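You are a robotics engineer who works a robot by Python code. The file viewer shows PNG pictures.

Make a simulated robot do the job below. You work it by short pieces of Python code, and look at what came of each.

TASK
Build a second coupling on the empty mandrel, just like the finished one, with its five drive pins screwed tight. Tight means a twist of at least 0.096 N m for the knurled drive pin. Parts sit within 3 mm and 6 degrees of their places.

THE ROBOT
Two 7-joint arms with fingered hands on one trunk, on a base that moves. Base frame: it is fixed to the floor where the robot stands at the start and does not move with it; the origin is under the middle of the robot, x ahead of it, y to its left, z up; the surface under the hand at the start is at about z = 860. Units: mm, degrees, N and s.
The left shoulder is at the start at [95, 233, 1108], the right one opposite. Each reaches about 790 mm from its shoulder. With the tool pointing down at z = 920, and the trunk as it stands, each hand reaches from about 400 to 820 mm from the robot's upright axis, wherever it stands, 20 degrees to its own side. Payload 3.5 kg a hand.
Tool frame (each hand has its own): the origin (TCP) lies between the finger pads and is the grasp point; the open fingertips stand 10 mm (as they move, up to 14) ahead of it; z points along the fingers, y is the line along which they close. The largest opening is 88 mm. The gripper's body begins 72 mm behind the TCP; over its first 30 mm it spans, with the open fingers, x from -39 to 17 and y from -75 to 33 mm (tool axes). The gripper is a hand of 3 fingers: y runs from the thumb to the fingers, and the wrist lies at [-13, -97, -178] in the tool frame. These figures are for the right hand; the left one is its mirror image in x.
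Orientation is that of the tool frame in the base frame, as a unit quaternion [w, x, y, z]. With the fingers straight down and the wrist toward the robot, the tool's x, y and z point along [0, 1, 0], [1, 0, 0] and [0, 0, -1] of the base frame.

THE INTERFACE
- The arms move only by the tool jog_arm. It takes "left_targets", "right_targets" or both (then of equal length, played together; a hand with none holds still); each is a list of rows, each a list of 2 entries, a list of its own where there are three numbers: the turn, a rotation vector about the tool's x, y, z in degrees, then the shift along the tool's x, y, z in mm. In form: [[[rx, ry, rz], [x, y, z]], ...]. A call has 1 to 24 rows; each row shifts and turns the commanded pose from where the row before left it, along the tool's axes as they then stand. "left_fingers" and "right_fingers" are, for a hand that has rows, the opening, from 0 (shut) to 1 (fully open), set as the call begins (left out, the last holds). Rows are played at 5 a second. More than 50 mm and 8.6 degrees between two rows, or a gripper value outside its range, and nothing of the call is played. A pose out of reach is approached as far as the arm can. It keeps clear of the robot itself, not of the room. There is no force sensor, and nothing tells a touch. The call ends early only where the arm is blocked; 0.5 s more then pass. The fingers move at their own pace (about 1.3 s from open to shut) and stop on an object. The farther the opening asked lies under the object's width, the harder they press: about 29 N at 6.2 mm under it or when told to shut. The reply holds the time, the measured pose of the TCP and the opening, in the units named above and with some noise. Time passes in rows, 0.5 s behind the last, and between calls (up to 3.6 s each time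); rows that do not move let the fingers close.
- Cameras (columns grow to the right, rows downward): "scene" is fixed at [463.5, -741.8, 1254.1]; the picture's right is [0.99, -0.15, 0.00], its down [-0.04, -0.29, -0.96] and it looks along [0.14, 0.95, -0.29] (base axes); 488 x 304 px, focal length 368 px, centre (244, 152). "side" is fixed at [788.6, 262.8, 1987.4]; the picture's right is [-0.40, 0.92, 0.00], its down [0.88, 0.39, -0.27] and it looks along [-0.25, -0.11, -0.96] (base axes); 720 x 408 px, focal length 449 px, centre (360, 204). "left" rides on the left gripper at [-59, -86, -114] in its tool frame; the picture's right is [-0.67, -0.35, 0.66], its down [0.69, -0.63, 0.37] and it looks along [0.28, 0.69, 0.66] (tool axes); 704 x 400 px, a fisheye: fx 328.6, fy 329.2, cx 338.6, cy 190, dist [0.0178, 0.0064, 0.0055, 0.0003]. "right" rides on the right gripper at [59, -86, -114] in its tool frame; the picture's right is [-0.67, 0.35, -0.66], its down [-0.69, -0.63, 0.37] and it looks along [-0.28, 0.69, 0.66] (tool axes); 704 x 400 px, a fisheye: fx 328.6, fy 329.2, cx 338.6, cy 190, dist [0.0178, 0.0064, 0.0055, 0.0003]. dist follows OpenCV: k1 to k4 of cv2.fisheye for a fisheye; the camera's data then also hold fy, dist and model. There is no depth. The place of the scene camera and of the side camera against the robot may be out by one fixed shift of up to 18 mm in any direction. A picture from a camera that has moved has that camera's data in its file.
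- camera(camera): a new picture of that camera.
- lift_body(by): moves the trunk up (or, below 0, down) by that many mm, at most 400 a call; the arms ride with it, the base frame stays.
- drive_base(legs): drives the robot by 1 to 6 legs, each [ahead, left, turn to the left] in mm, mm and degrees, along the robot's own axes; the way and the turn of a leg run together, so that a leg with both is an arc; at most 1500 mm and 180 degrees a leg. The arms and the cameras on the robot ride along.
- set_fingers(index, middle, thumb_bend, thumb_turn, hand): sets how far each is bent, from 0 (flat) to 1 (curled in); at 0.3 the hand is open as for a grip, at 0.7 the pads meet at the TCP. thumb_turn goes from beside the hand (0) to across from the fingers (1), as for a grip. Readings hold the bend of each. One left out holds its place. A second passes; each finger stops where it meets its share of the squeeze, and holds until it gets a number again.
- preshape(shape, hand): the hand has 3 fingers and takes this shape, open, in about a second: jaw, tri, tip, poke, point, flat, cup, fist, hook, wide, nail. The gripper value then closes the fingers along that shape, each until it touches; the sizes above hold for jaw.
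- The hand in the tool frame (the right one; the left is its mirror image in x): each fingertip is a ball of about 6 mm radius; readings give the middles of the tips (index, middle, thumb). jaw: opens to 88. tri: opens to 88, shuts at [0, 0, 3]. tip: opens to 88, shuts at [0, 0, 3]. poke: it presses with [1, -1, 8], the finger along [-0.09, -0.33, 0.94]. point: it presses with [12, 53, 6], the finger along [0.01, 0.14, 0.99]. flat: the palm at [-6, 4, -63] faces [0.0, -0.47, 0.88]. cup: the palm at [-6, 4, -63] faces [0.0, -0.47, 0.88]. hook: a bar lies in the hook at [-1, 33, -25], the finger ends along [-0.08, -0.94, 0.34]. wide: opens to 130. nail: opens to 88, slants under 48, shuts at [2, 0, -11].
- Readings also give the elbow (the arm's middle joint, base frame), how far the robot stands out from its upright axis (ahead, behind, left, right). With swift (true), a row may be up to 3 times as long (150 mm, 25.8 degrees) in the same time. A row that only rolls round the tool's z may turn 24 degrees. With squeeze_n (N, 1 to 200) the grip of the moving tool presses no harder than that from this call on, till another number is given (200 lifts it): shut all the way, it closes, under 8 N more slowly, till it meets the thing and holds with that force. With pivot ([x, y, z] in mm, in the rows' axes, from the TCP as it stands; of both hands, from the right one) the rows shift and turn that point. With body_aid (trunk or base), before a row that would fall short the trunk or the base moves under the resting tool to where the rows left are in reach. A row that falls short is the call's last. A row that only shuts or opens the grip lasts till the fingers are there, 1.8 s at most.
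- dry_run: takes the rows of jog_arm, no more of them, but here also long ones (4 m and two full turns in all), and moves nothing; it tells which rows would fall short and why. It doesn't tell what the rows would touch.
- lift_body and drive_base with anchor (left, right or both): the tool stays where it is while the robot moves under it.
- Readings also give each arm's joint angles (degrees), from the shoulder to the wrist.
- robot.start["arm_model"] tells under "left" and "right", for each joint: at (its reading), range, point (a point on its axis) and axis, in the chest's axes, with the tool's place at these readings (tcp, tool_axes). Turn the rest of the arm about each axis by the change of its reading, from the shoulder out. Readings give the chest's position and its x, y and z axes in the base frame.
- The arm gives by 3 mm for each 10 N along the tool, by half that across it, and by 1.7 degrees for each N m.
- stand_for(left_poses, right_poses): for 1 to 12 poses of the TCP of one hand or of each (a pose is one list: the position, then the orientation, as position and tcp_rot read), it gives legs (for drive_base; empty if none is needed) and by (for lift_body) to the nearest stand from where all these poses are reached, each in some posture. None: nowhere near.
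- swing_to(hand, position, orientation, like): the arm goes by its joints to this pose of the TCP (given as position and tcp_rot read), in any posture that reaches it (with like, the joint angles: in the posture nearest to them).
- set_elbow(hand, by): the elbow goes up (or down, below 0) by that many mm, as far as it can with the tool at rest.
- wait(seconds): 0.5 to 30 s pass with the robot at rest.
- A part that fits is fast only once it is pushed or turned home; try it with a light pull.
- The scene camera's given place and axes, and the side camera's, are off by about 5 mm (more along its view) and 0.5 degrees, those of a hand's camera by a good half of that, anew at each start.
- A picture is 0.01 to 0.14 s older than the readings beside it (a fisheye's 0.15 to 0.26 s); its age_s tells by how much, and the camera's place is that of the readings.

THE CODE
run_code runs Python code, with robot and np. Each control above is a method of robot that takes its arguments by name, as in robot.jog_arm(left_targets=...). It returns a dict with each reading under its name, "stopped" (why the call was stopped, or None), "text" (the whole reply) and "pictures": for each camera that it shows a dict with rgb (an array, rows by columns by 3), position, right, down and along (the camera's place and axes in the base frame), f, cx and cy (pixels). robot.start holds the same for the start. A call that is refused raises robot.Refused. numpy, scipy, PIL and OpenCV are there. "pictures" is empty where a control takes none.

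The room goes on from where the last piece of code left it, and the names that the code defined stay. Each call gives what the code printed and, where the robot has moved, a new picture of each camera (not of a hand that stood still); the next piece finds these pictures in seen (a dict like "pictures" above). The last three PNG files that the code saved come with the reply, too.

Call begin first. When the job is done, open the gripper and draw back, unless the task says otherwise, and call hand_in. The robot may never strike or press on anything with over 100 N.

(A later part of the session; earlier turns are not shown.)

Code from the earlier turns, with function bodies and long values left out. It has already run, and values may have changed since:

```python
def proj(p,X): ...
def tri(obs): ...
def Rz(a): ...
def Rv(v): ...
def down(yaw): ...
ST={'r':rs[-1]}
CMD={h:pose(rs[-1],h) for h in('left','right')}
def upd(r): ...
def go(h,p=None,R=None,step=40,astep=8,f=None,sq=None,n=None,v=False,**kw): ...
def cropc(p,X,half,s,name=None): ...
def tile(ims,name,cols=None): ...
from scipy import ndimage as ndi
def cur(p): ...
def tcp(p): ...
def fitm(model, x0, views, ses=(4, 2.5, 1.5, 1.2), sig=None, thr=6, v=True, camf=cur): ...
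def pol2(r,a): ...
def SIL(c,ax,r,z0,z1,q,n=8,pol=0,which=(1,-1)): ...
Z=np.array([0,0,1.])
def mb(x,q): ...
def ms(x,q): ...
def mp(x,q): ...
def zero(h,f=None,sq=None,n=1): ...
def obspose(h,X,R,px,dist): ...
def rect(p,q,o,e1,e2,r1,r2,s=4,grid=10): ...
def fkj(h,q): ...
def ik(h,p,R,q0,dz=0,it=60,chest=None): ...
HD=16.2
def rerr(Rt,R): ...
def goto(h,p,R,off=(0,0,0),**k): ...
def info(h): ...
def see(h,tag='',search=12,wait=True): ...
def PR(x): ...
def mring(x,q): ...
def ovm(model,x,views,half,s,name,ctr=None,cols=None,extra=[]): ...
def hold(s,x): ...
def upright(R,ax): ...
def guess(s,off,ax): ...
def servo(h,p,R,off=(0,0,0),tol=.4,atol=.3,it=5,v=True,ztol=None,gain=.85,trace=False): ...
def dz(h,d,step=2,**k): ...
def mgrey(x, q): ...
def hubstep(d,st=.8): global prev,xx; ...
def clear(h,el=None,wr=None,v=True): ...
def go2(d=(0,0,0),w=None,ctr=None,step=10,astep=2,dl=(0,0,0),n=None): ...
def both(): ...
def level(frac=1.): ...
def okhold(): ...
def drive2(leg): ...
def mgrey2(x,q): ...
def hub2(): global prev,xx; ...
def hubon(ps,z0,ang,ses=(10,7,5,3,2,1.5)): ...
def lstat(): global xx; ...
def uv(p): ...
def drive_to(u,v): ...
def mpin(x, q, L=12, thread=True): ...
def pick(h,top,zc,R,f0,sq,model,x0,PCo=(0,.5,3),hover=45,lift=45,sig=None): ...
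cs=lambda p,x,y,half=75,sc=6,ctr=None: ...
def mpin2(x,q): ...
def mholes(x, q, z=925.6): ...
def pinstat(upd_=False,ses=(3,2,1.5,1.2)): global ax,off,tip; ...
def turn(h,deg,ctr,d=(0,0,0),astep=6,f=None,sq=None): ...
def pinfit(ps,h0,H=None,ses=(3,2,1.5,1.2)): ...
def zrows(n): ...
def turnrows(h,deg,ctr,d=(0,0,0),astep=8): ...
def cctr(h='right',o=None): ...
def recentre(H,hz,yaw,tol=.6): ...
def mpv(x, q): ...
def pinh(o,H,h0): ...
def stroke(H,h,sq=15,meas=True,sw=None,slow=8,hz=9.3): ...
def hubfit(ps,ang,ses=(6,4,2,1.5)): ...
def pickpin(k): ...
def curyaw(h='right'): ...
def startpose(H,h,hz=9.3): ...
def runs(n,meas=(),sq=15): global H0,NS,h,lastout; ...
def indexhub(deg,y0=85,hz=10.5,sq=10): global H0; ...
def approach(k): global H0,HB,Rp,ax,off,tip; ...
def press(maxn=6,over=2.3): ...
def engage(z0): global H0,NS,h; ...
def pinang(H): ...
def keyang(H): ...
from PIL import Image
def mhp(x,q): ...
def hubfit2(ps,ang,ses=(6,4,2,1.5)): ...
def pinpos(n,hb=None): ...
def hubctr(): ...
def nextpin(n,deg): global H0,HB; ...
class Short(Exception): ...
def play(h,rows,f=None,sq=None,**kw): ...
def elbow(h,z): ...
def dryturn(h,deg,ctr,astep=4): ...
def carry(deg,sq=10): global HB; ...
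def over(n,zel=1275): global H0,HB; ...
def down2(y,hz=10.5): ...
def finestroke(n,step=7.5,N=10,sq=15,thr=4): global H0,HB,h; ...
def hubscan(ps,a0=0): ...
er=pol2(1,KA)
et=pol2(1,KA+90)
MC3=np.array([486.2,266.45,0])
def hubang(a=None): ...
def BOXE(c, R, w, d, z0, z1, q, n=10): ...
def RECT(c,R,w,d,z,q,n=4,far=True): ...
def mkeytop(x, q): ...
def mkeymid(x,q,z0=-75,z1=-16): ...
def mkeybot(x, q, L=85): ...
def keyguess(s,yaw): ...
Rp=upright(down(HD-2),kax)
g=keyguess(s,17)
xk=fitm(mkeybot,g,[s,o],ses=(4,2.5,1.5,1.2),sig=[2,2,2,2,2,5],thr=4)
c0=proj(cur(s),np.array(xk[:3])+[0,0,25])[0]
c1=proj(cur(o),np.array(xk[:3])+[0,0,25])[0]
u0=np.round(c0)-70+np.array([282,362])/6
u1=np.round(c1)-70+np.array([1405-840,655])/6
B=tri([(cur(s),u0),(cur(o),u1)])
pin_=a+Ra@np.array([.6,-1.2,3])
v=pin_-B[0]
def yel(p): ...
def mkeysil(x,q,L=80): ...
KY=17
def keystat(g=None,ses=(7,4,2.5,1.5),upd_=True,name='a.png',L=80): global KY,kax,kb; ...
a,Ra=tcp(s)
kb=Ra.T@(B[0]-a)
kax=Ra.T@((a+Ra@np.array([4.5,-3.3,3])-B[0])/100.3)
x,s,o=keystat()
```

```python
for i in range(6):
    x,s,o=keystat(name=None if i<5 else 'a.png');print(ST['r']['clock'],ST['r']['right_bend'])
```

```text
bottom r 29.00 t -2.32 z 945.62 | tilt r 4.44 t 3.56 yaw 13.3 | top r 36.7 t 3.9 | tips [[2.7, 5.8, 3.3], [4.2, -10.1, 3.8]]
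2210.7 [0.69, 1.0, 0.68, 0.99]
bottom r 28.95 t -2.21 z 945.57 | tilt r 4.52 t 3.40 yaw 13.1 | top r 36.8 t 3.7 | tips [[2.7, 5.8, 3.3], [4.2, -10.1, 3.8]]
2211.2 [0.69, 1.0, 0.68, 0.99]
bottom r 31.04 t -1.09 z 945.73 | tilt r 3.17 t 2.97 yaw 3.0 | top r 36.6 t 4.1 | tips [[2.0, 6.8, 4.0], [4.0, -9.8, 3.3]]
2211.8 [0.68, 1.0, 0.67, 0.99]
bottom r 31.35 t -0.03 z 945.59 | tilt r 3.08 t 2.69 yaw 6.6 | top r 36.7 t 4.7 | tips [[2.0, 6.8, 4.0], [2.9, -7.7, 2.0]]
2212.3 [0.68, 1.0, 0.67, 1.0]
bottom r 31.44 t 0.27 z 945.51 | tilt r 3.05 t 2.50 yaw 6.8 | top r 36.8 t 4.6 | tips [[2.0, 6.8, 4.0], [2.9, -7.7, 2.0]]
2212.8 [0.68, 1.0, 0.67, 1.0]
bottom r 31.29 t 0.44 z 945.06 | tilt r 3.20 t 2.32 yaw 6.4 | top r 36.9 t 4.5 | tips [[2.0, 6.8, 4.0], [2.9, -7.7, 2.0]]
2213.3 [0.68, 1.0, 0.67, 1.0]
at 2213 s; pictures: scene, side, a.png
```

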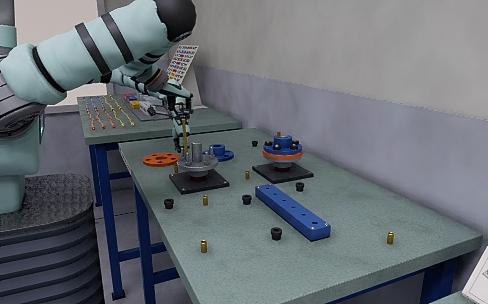

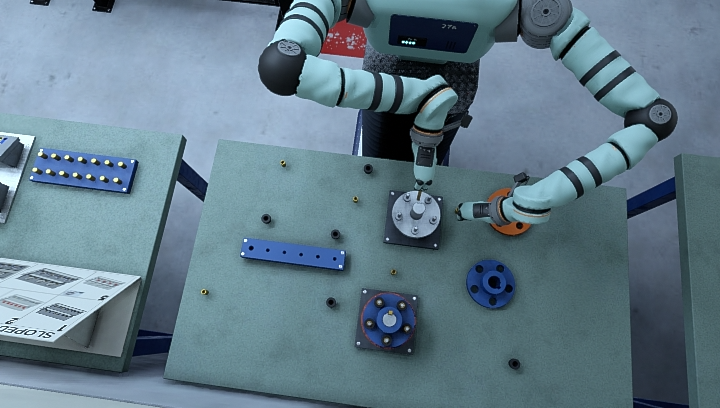

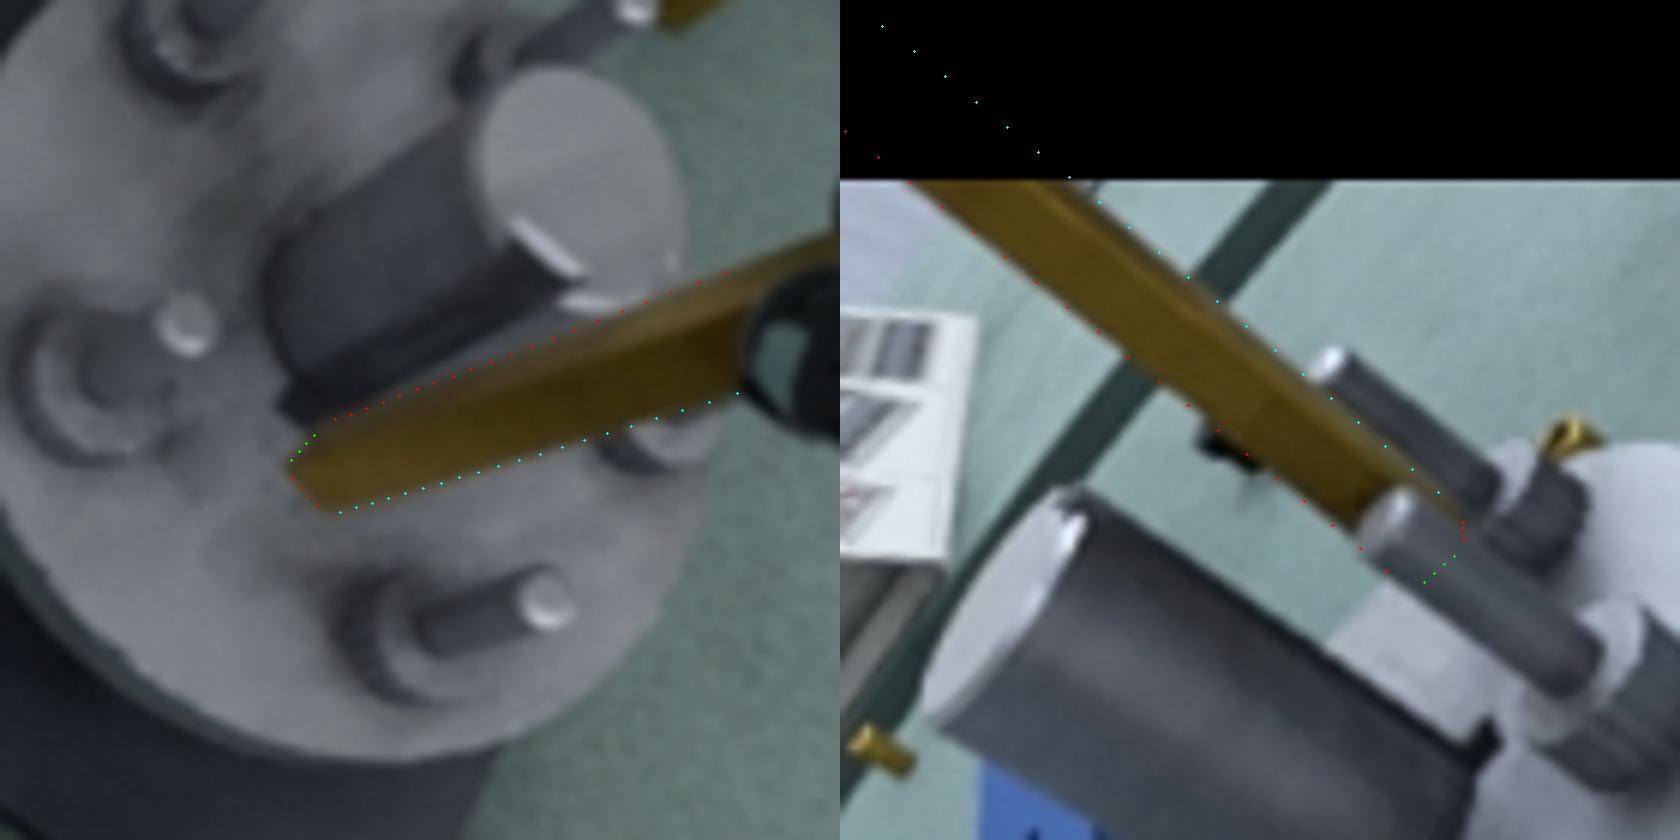

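```python
for i in range(4):
    upd(robot.wait(seconds=3));x,s,o=keystat(name=None);print(ST['r']['clock'],ST['r']['right_bend'])
m=lambda x,q:mkeybot(x,q,80)
x2=fitm(m,x,[s,o],ses=(2.5,1.5,1.2),sig=[1,1,1,1,1,6],thr=3)
ovm(m,x2,[s,o],60,7,'a.png',ctr=np.array(x2[:3])+[0,0,30])
```

```text
bottom r 34.96 t 1.68 z 945.32 | tilt r 0.44 t 2.47 yaw 22.2 | top r 35.7 t 6.0 | tips [[2.0, 6.8, 4.0], [1.1, -9.4, 2.6]]
2216.8 [0.68, 1.0, 0.67, 1.0]
bottom r 34.91 t 1.78 z 945.19 | tilt r 0.50 t 2.36 yaw 21.9 | top r 35.8 t 5.9 | tips [[2.0, 6.8, 4.0], [1.1, -9.4, 2.6]]
2220.3 [0.68, 1.0, 0.67, 1.0]
bottom r 34.91 t 1.70 z 945.09 | tilt r 0.47 t 2.46 yaw 21.7 | top r 35.7 t 6.0 | tips [[2.0, 6.8, 4.0], [1.1, -9.4, 2.6]]
2223.8 [0.68, 1.0, 0.67, 1.0]
bottom r 34.94 t 1.69 z 945.07 | tilt r 0.44 t 2.43 yaw 22.0 | top r 35.7 t 5.9 | tips [[2.0, 6.8, 4.0], [1.1, -9.4, 2.6]]
2227.3 [0.68, 1.0, 0.67, 1.0]
fit [452.99 255.16 945.31   2.31  -0.01  14.18] n 78 med 0.17 sd [0.12 0.11 0.2  0.12 0.21 0.85]
at 2227 s; pictures: scene, side, a.png
```

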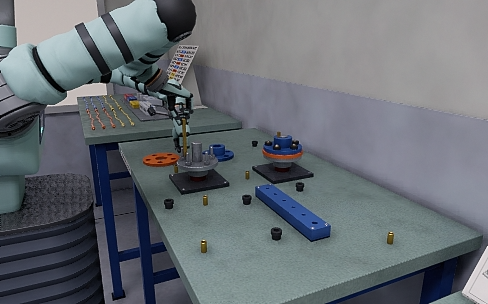

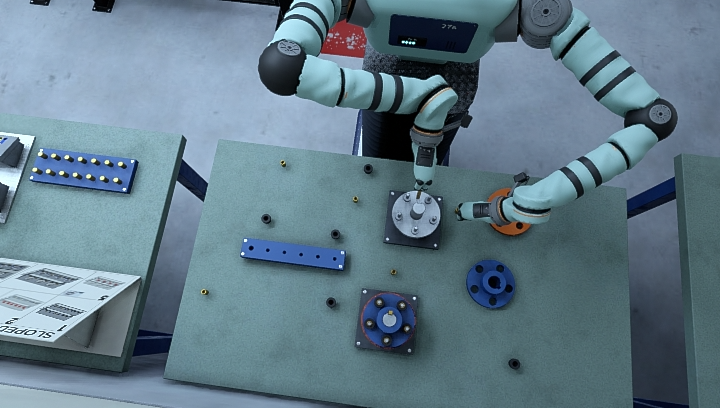

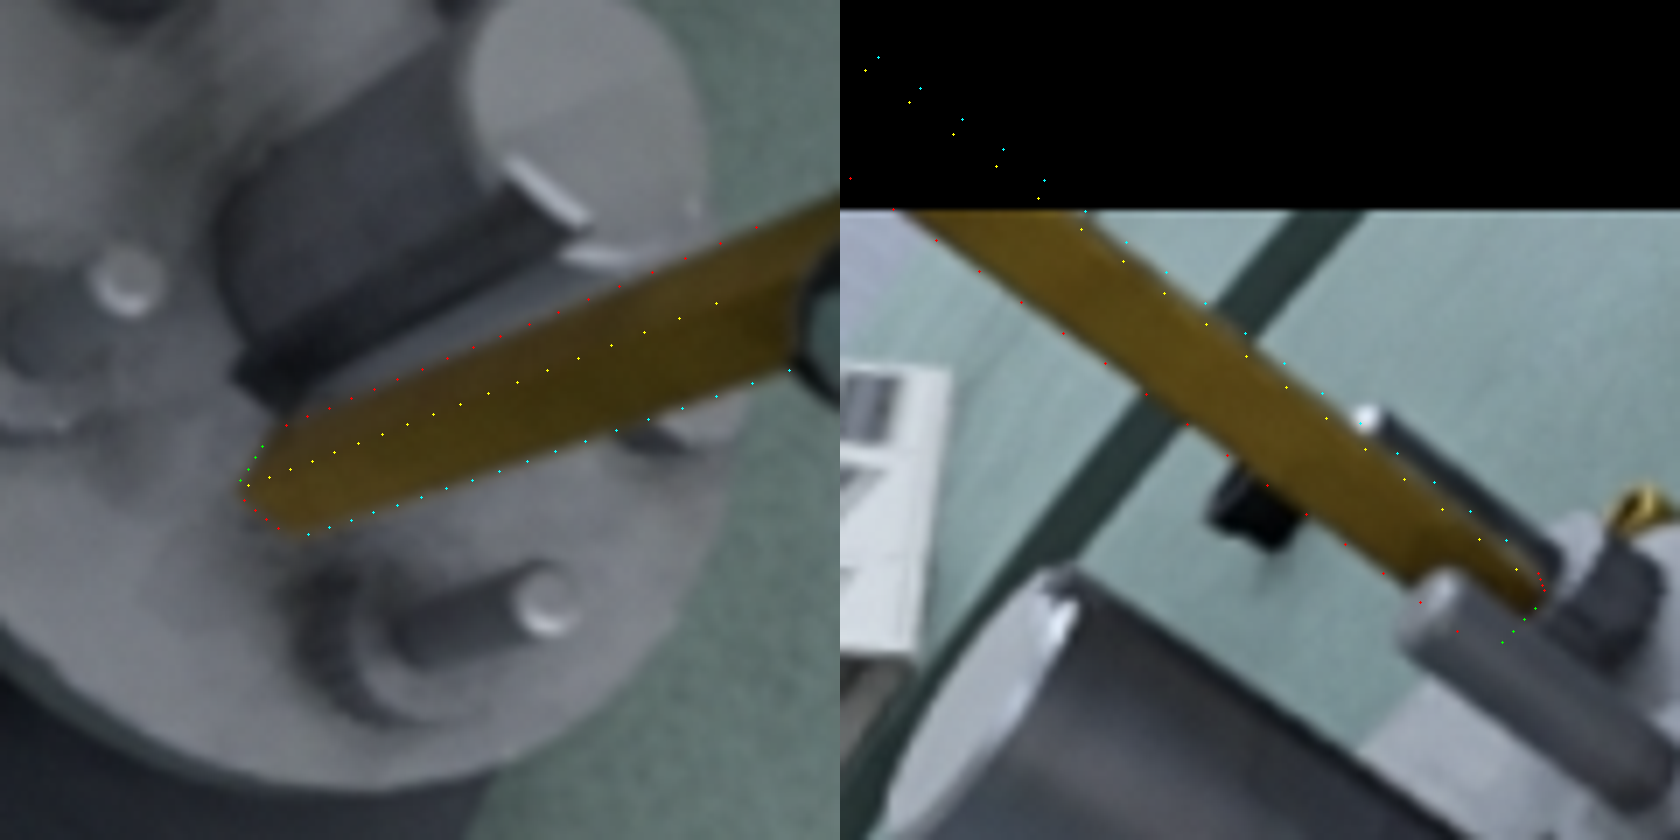

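```python
KY=17
def keymove(r,t,z,tr=0.5,tt=0,step=1.5,astep=.6,gain=1,rot=True,dyaw=0):
    global x
    b=np.array(x[:3]);v=PR(x)[:,2];vt=Z+np.radians(tr)*er+np.radians(tt)*et;vt/=np.linalg.norm(vt)
    w=np.degrees(np.cross(v,vt))*(gain if rot else 0)+[0,0,dyaw];Q=Rv(w)
    d=(MC3+er*r+et*t+[0,0,z]-b)*gain;p0,R0=CMD['right'];Rn=Q@R0
    go('right',p0+R0@kb+d-Rn@kb,Rn,step=step,astep=astep)
keymove(24,.3,938,tr=.8);x,s,o=keystat(name=None);upd(robot.wait(seconds=2));x,s,o=keystat()
```

```text
bottom r 23.32 t -1.79 z 938.01 | tilt r 0.86 t 1.24 yaw 21.9 | top r 24.8 t 0.4 | tips [[2.0, 6.8, 4.0], [1.1, -9.4, 2.6]]
bottom r 23.29 t -1.81 z 937.92 | tilt r 0.88 t 1.24 yaw 22.1 | top r 24.8 t 0.3 | tips [[2.0, 6.8, 4.0], [1.1, -9.4, 2.6]]
at 2233 s; pictures: scene, right, side, a.png
```

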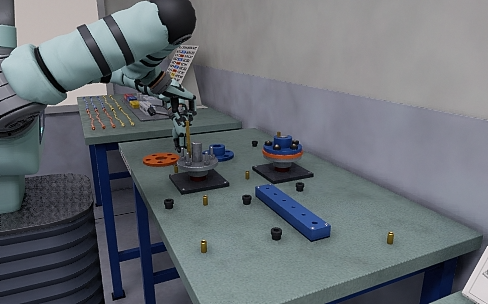

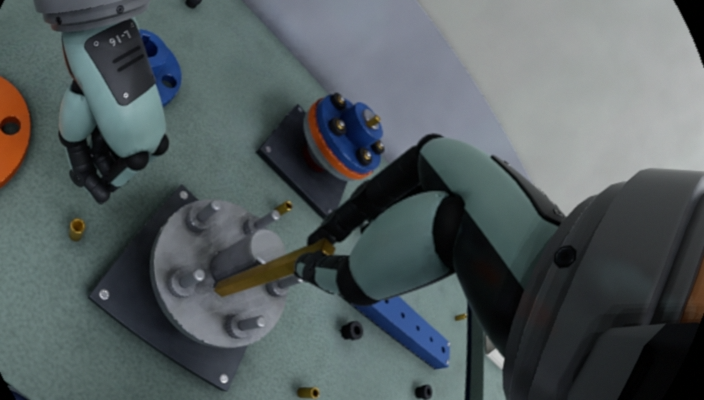

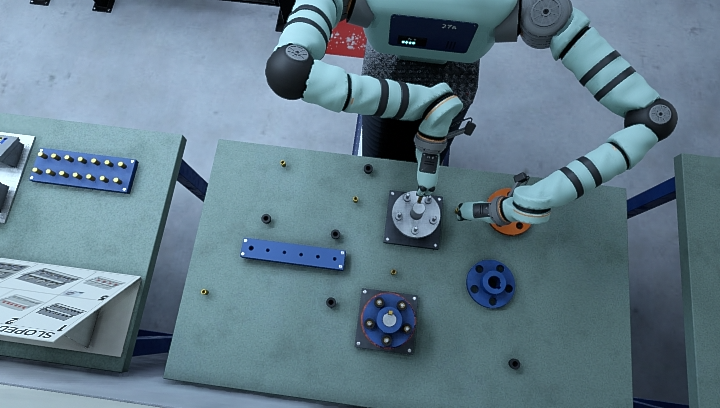

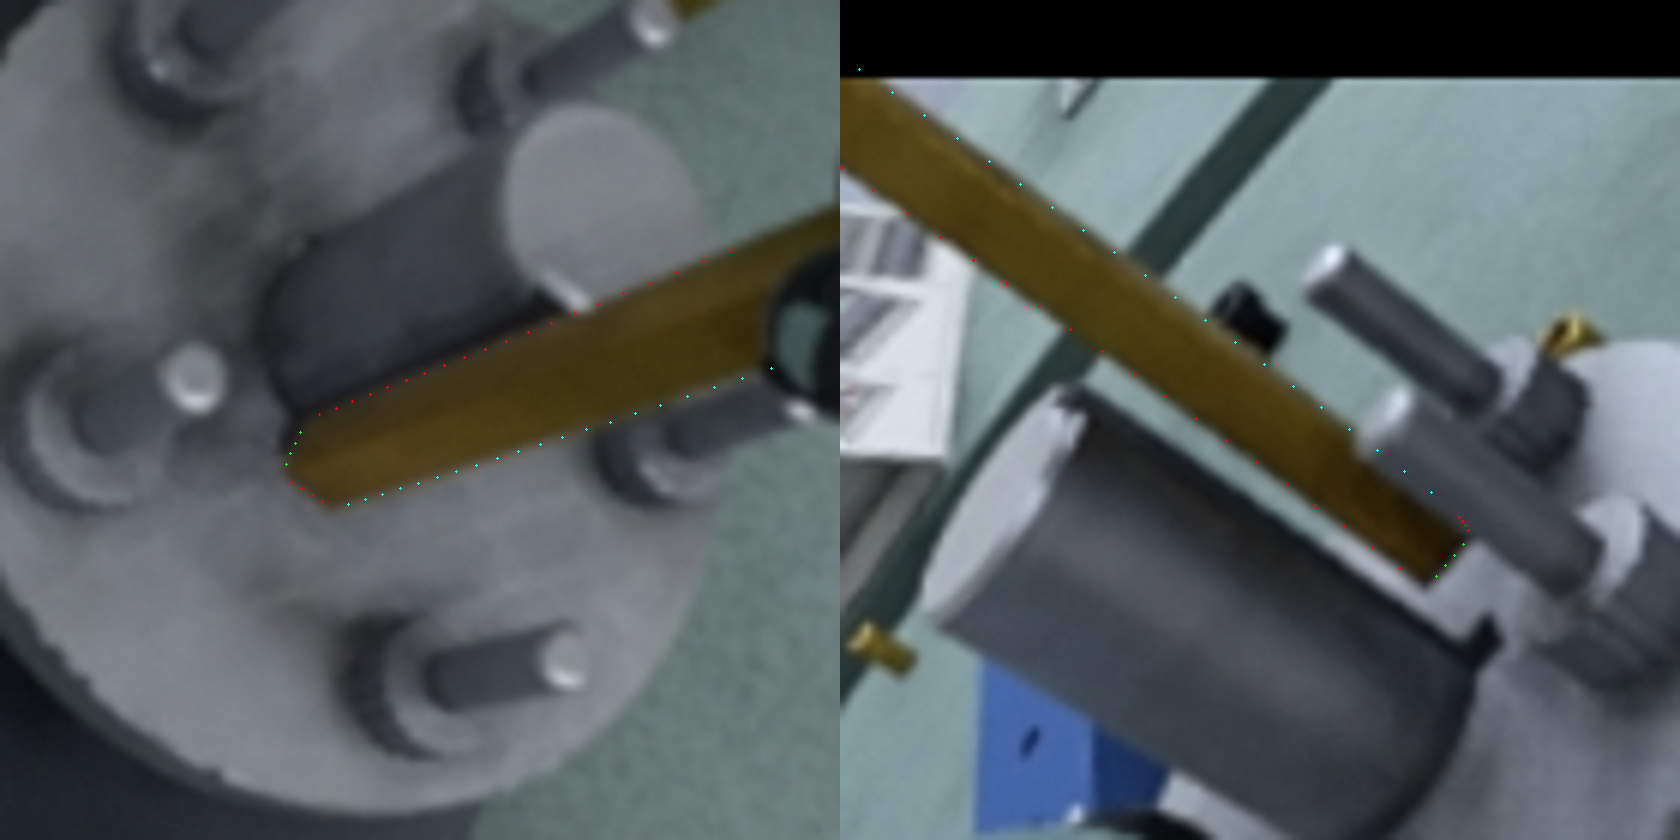

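```python
def keyprof(p,x,z0,z1):
    q=cur(p);R=PR(x);c=np.array(x[:3]);zs=np.linspace(z0,z1,30);us=np.arange(-7,7.01,.25)
    mid=c+R[:,2]*(z0+z1)/2;d=q['position']-mid;d[2]=0;az=np.degrees(np.arctan2(d[1],d[0]));e=pol2(1,az+90)
    X=(c+zs[:,None,None]*R[:,2]+us[None,:,None]*e).reshape(-1,3);u=proj(q,X)
    a=np.stack([ndi.map_coordinates(p['rgb'][...,k].astype(float),[u[:,1],u[:,0]],order=1) for k in range(3)],-1).reshape(len(zs),len(us),3).mean(0)
    return az,us,a
ims=[]
for p,z0,z1 in((s,25,65),(o,30,60)):
    az,us,a=keyprof(p,x,z0,z1);print('az',az)
    g=np.linalg.norm(np.gradient(a,axis=0),axis=1)
    pk=[(float(us[i]),round(float(g[i]),1)) for i in range(1,len(us)-1) if g[i]>g[i-1] and g[i]>=g[i+1]];print(pk)
    for yaw in(10,14,18,22):
        print(yaw,[round(3.85*2**.5*np.sin(np.radians(yaw+45+90*k-az)),2) for k in range(4) ],[round(np.cos(np.radians(yaw+45+90*k-az)),1) for k in range(4)])
    ims.append(Image.fromarray(np.clip(np.repeat(a[None],8,0)*2,0,255).astype(np.uint8)).resize((57*14,100),Image.BICUBIC))
tile(ims,'a.png',1)
```

```text
az 162.16158636015297
[(-6.0, 3.7), (-5.0, 4.5), (-1.5, 1.1), (-0.5, 1.0), (2.0, 0.7), (5.25, 10.7)]
10 [np.float64(-5.2), np.float64(-1.61), np.float64(5.2), np.float64(1.61)] [np.float64(-0.3), np.float64(1.0), np.float64(0.3), np.float64(-1.0)]
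14 [np.float64(-5.3), np.float64(-1.24), np.float64(5.3), np.float64(1.24)] [np.float64(-0.2), np.float64(1.0), np.float64(0.2), np.float64(-1.0)]
18 [np.float64(-5.38), np.float64(-0.87), np.float64(5.38), np.float64(0.87)] [np.float64(-0.2), np.float64(1.0), np.float64(0.2), np.float64(-1.0)]
22 [np.float64(-5.42), np.float64(-0.49), np.float64(5.42), np.float64(0.49)] [np.float64(-0.1), np.float64(1.0), np.float64(0.1), np.float64(-1.0)]
az 119.43352544857136
[(-4.5, 29.8), (-1.0, 0.5), (-0.25, 0.5), (4.25, 13.7), (6.75, 0.8)]
10 [np.float64(-4.91), np.float64(2.35), np.float64(4.91), np.float64(-2.35)] [np.float64(0.4), np.float64(0.9), np.float64(-0.4), np.float64(-0.9)]
14 [np.float64(-4.74), np.float64(2.69), np.float64(4.74), np.float64(-2.69)] [np.float64(0.5), np.float64(0.9), np.float64(-0.5), np.float64(-0.9)]
18 [np.float64(-4.54), np.float64(3.01), np.float64(4.54), np.float64(-3.01)] [np.float64(0.6), np.float64(0.8), np.float64(-0.6), np.float64(-0.8)]
22 [np.float64(-4.32), np.float64(3.32), np.float64(4.32), np.float64(-3.32)] [np.float64(0.6), np.float64(0.8), np.float64(-0.6), np.float64(-0.8)]
at 2233 s; pictures: a.png
```

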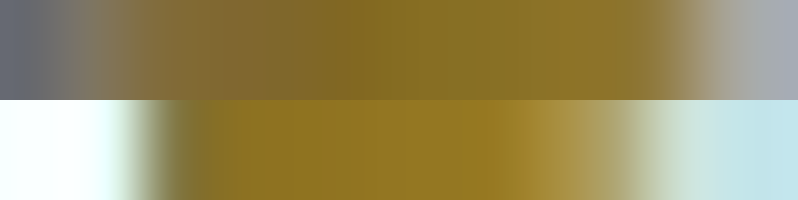

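```python
for i in range(4):
    keymove(20.5,.3,936,tr=1,tt=0,gain=.85);x,s,o=keystat(name=None)
    b=np.array(x[:3]);v=PR(x)[:,2]
    if abs((b-MC3)@et-.3)<.35 and abs(np.degrees(v@et))<.6:break
x,s,o=keystat()
```

```text
bottom r 22.02 t 0.92 z 936.85 | tilt r 0.81 t 0.31 yaw 21.7 | top r 23.4 t 1.5 | tips [[2.0, 6.8, 4.0], [1.1, -9.4, 2.6]]
bottom r 19.96 t -0.28 z 936.19 | tilt r 1.25 t 0.37 yaw 20.7 | top r 22.1 t 0.4 | tips [[2.0, 6.8, 4.0], [1.1, -9.4, 2.6]]
bottom r 21.19 t 0.11 z 934.92 | tilt r 0.89 t -0.11 yaw 21.9 | top r 22.7 t -0.1 | tips [[2.0, 6.8, 4.0], [1.1, -9.4, 2.6]]
bottom r 21.09 t 0.16 z 934.72 | tilt r 0.90 t -0.08 yaw 22.0 | top r 22.7 t 0.0 | tips [[2.0, 6.8, 4.0], [1.1, -9.4, 2.6]]
at 2236 s; pictures: scene, right, side, a.png
```

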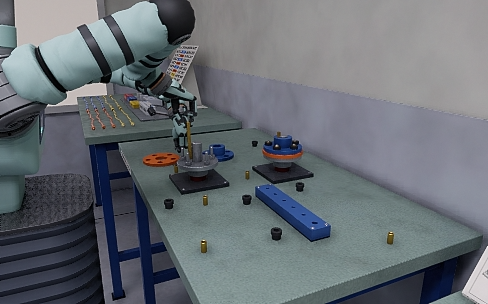

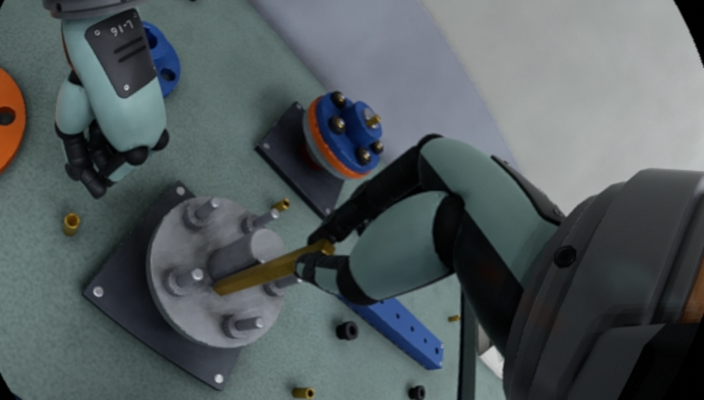

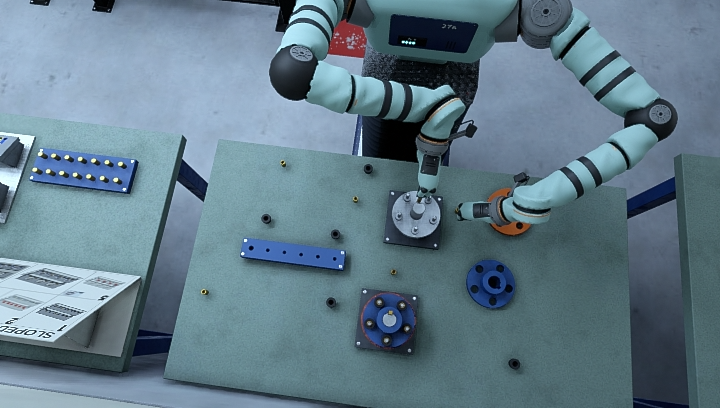

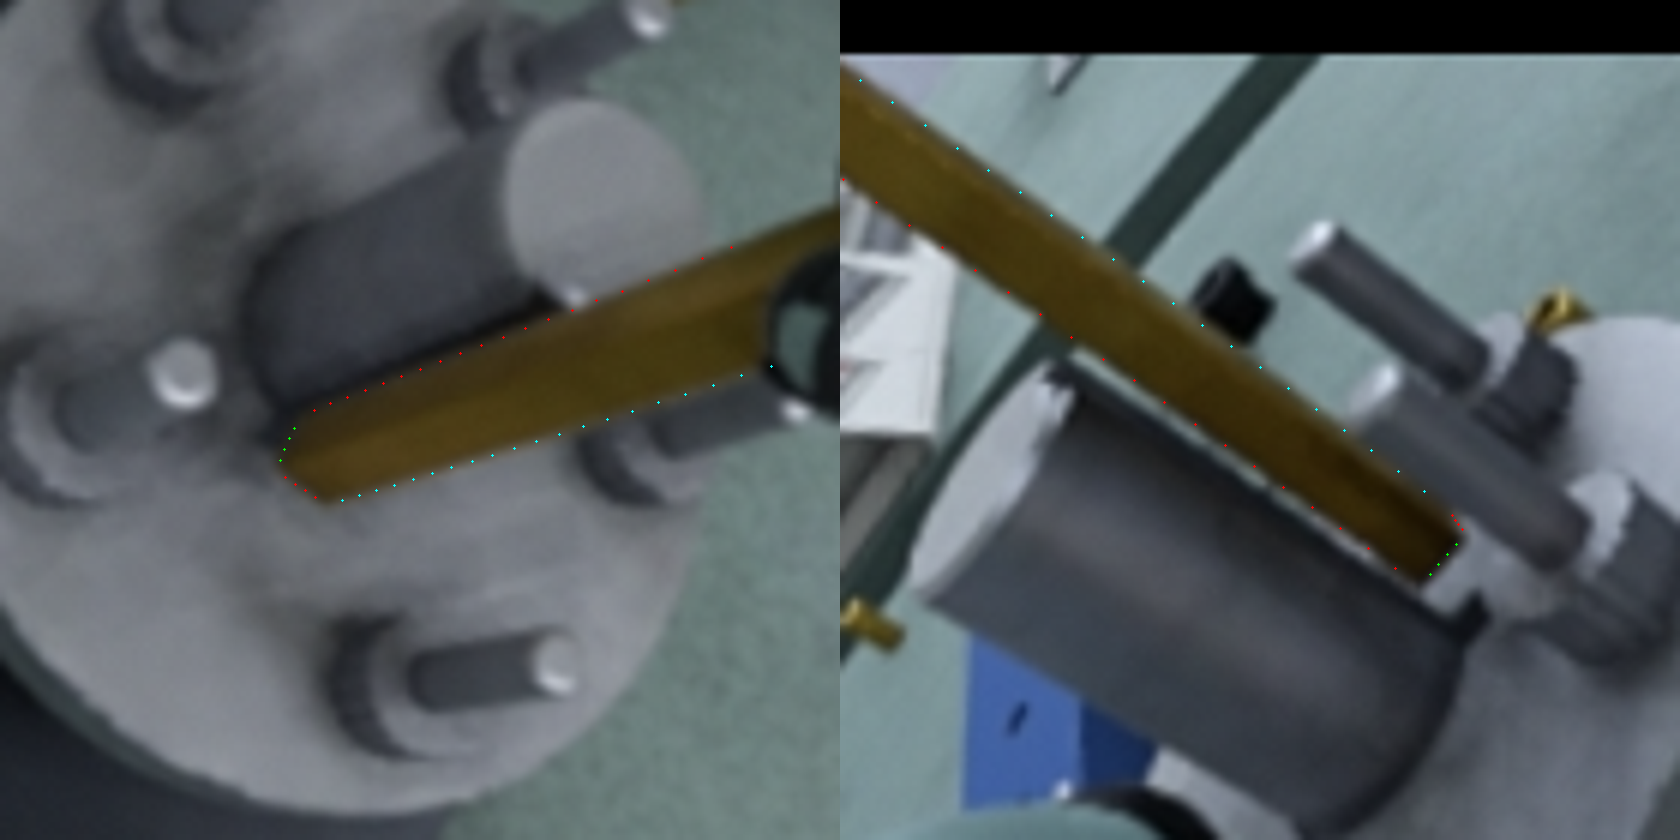

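```python
def mkeysil(x,q,L=80):
    R=PR(x)@Rz(x[5]);c=np.array(x[:3]);cam=R.T@(q['position']-c);out=[]
    for sx in(1,-1):
        for sy in(1,-1):
            fx=sx*cam[0]>3.9;fy=sy*cam[1]>3.9
            X=c+R@np.array([sx*3.85,sy*3.85,0])+np.linspace(4,L,20)[:,None]*R[:,2]
            vis=np.full(20,bool(fx!=fy))&(X[:,2]>927.5)&(X[:,2]<KTOP)
            if INGROOVE: vis&=((X-MC3)@er>15.5)|(X[:,2]>984)
            out.append((X,np.tile(R[:,2],(20,1)),0,vis))
    return out+(RECT(c,R,7.4,7.4,.2,q,far=False) if c[2]>927 else [])
KTOP=2000;INGROOVE=True;KY=21
go('right',CMD['right'][0]-er*3.5,step=.8);x,s,o=keystat(ses=(4,2.5,1.5),name='a.png')
go('right',CMD['right'][0]-er*3.5,step=.8);x,s,o=keystat(ses=(5,2.5,1.5),name='b.png')
```

```text
bottom r 18.40 t 0.13 z 934.58 | tilt r 0.43 t -0.12 yaw 20.5 | top r 19.1 t -0.1 | tips [[2.0, 6.8, 4.0], [1.1, -9.4, 2.6]]
bottom r 14.84 t -0.01 z 934.25 | tilt r 0.70 t -0.09 yaw 20.2 | top r 16.1 t -0.2 | tips [[2.0, 6.8, 4.0], [1.1, -9.4, 2.6]]
at 2239 s; pictures: scene, right, side, a.png, b.png
```

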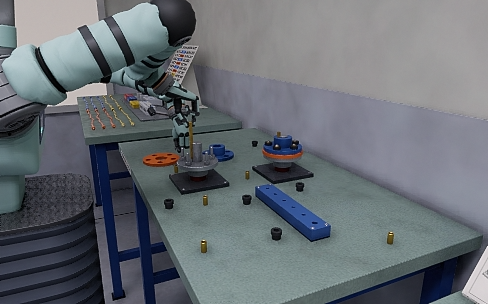

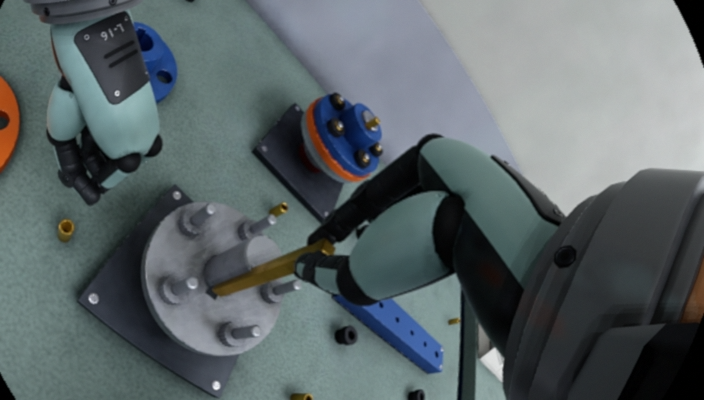

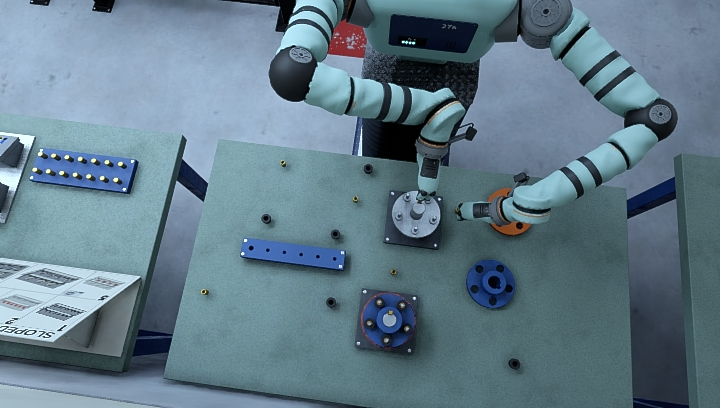

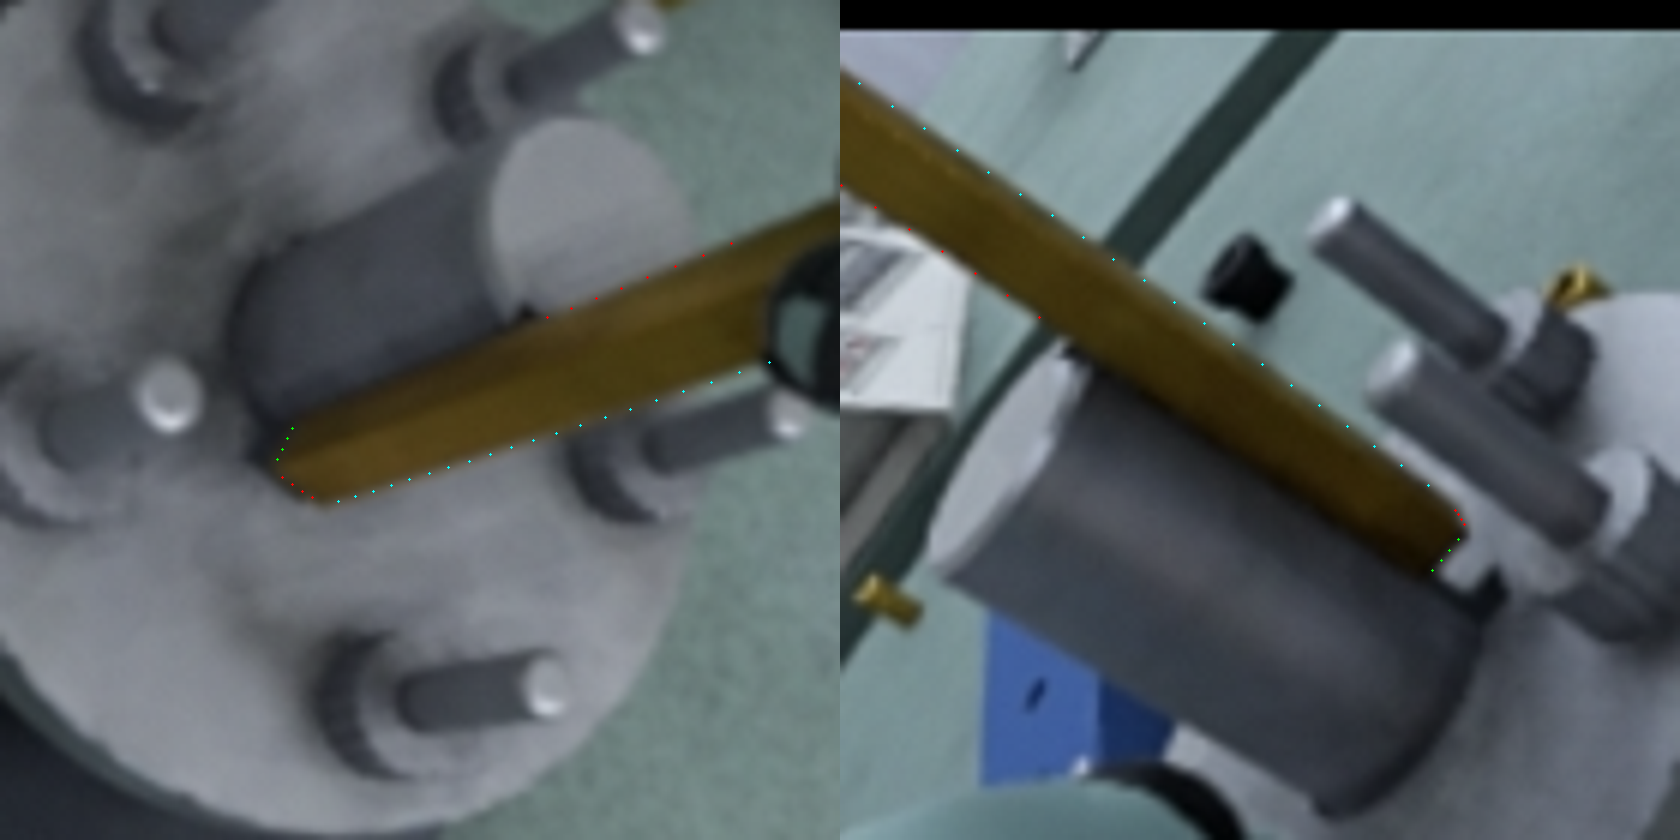

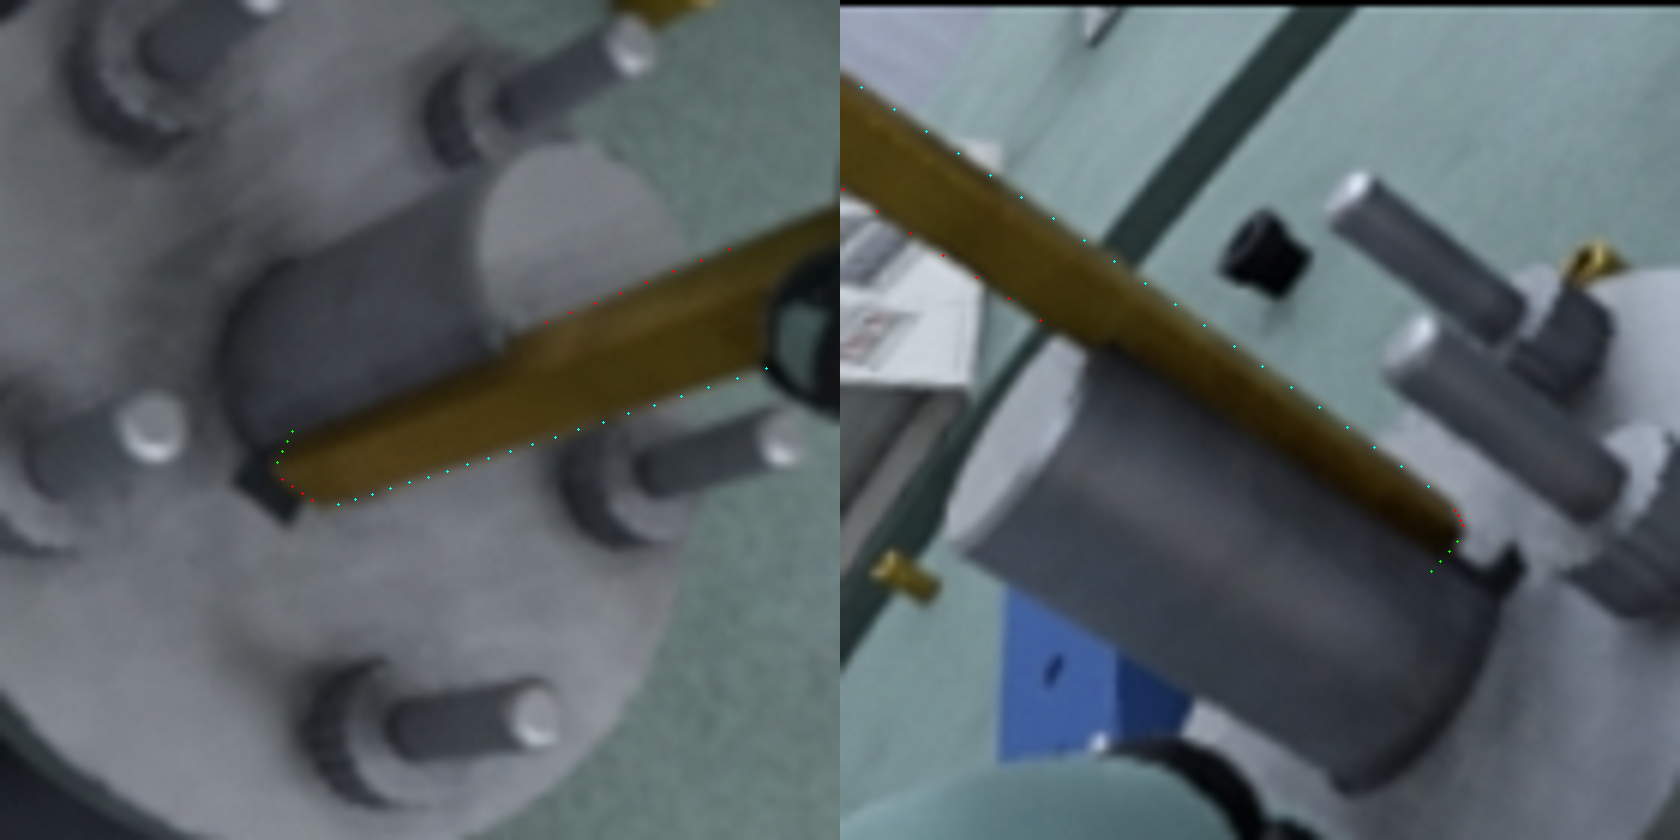

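```python
def keytop(s,name=None):
    a,Ra=tcp(s);c=a+Ra@(kb+kax*108.5)
    return c
go('right',CMD['right'][0]-er*.7,n=1)
def kst():
    s=see('right');a,Ra=tcp(s);b=a+Ra@kb;c=CMD['right'][0]-a
    print('bottom(by hand) r %.2f t %.2f z %.2f cmd-act r %.2f t %.2f z %.2f'%((b-MC3)@er,(b-MC3)@et,b[2],c@er,c@et,c[2]),np.array(ST['r']['right_fingertips'])[[0,2]].tolist());return s
s0=kst();dz('right',-7,1);s1=kst();dz('right',-3,.7);s2=kst();dz('right',-3,.7);s3=kst()
o=see('left',wait=False)
tile([cropc(p,(280,265),80,5) for p in(s0,s3)]+[cropc(o,proj(cur(o),MC3+[0,0,955])[0],80,5)],'a.png',2)
```

```text
bottom(by hand) r 13.74 t 0.31 z 934.87 cmd-act r 2.23 t -1.99 z -0.41 [[2.0, 6.8, 4.0], [1.1, -9.4, 2.6]]
bottom(by hand) r 12.65 t -0.13 z 928.33 cmd-act r 3.31 t -1.56 z -0.87 [[1.1, 6.2, 3.8], [2.2, -9.5, 2.3]]
bottom(by hand) r 13.52 t 0.45 z 925.78 cmd-act r 2.42 t -2.14 z -1.32 [[0.5, 5.3, 3.1], [1.0, -9.8, 1.9]]
bottom(by hand) r 14.36 t 0.39 z 921.24 cmd-act r 1.57 t -2.10 z 0.22 [[0.5, 5.3, 3.1], [-0.4, -9.3, 1.8]]
at 2246 s; pictures: scene, right, side, a.png
```

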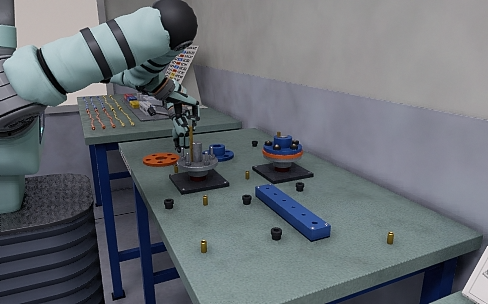

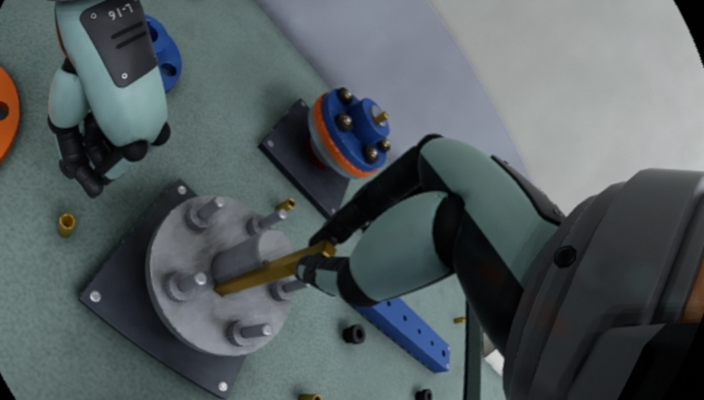

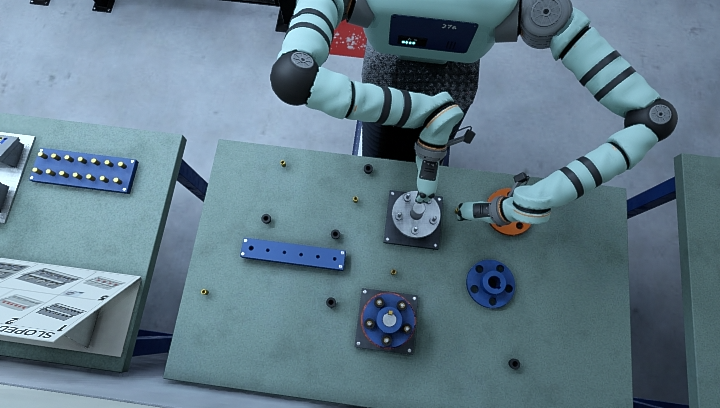

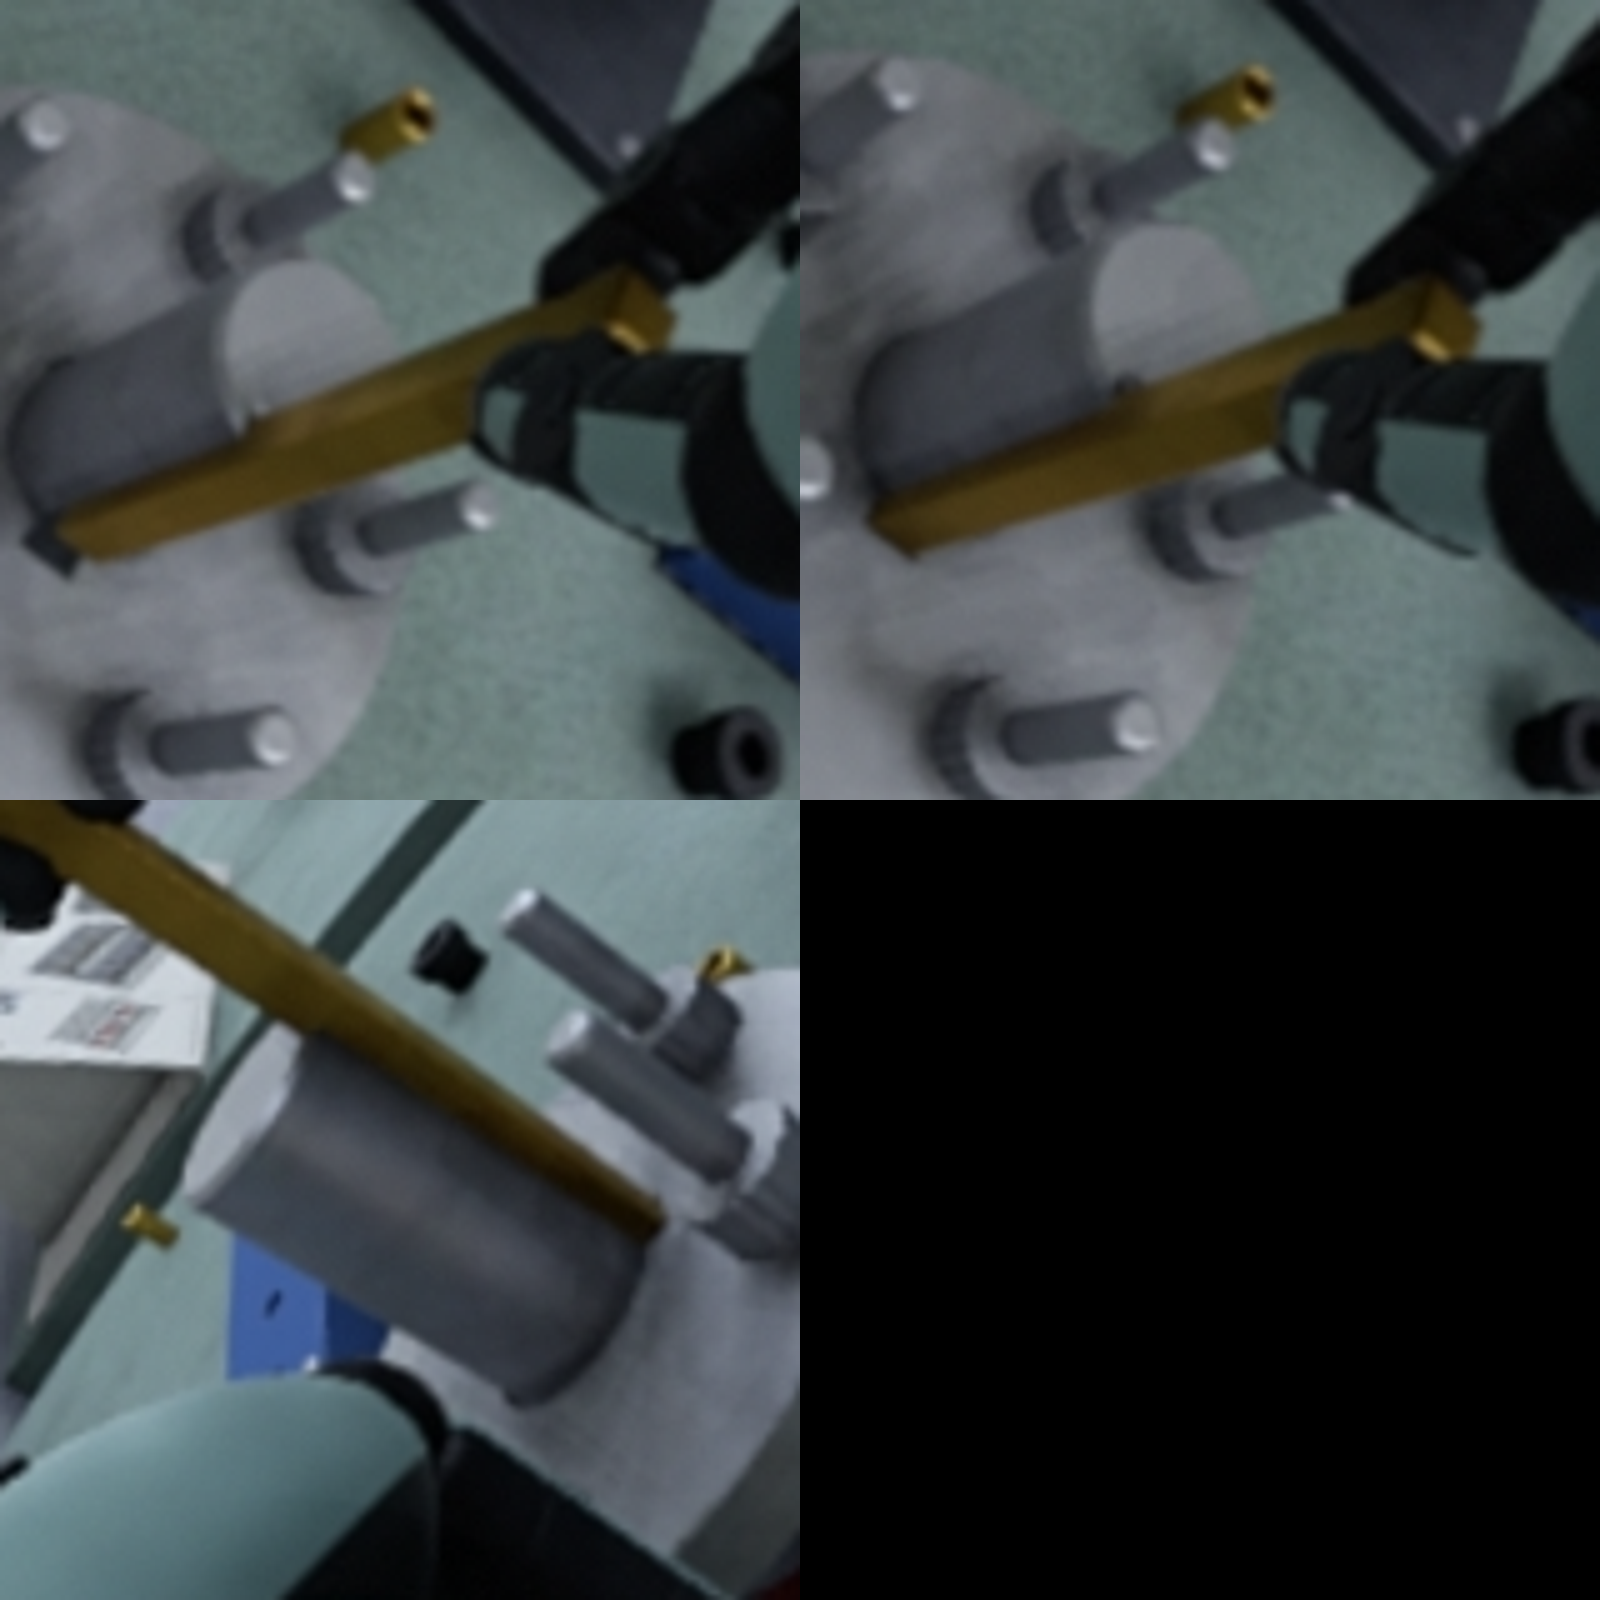

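```python
go('right',CMD['right'][0]+er*.4,n=1)
for i in range(4):
    dz('right',-7.7,1.3);s3=kst()
    if (CMD['right'][0]-tcp(s3)[0])[2]<-3:break
o=see('left',wait=False)
tile([cropc(s3,(290,265),80,5),cropc(o,proj(cur(o),MC3+[0,0,965])[0],80,5)],'a.png',2)
```

```text
bottom(by hand) r 15.17 t 0.26 z 913.67 cmd-act r 1.14 t -1.95 z 0.09 [[0.5, 5.3, 3.1], [-0.4, -9.3, 1.8]]
bottom(by hand) r 13.65 t -0.71 z 904.70 cmd-act r 2.66 t -0.98 z 1.36 [[1.1, 6.0, 2.7], [-0.4, -9.3, 1.8]]
bottom(by hand) r 14.25 t 0.41 z 899.40 cmd-act r 2.06 t -2.12 z -1.04 [[0.6, 4.9, 2.8], [-0.4, -9.3, 1.8]]
bottom(by hand) r 15.34 t 0.02 z 890.56 cmd-act r 0.94 t -1.74 z 0.10 [[0.8, 5.5, 4.5], [0.6, -8.9, 1.7]]
at 2254 s; pictures: scene, right, side, a.png
```

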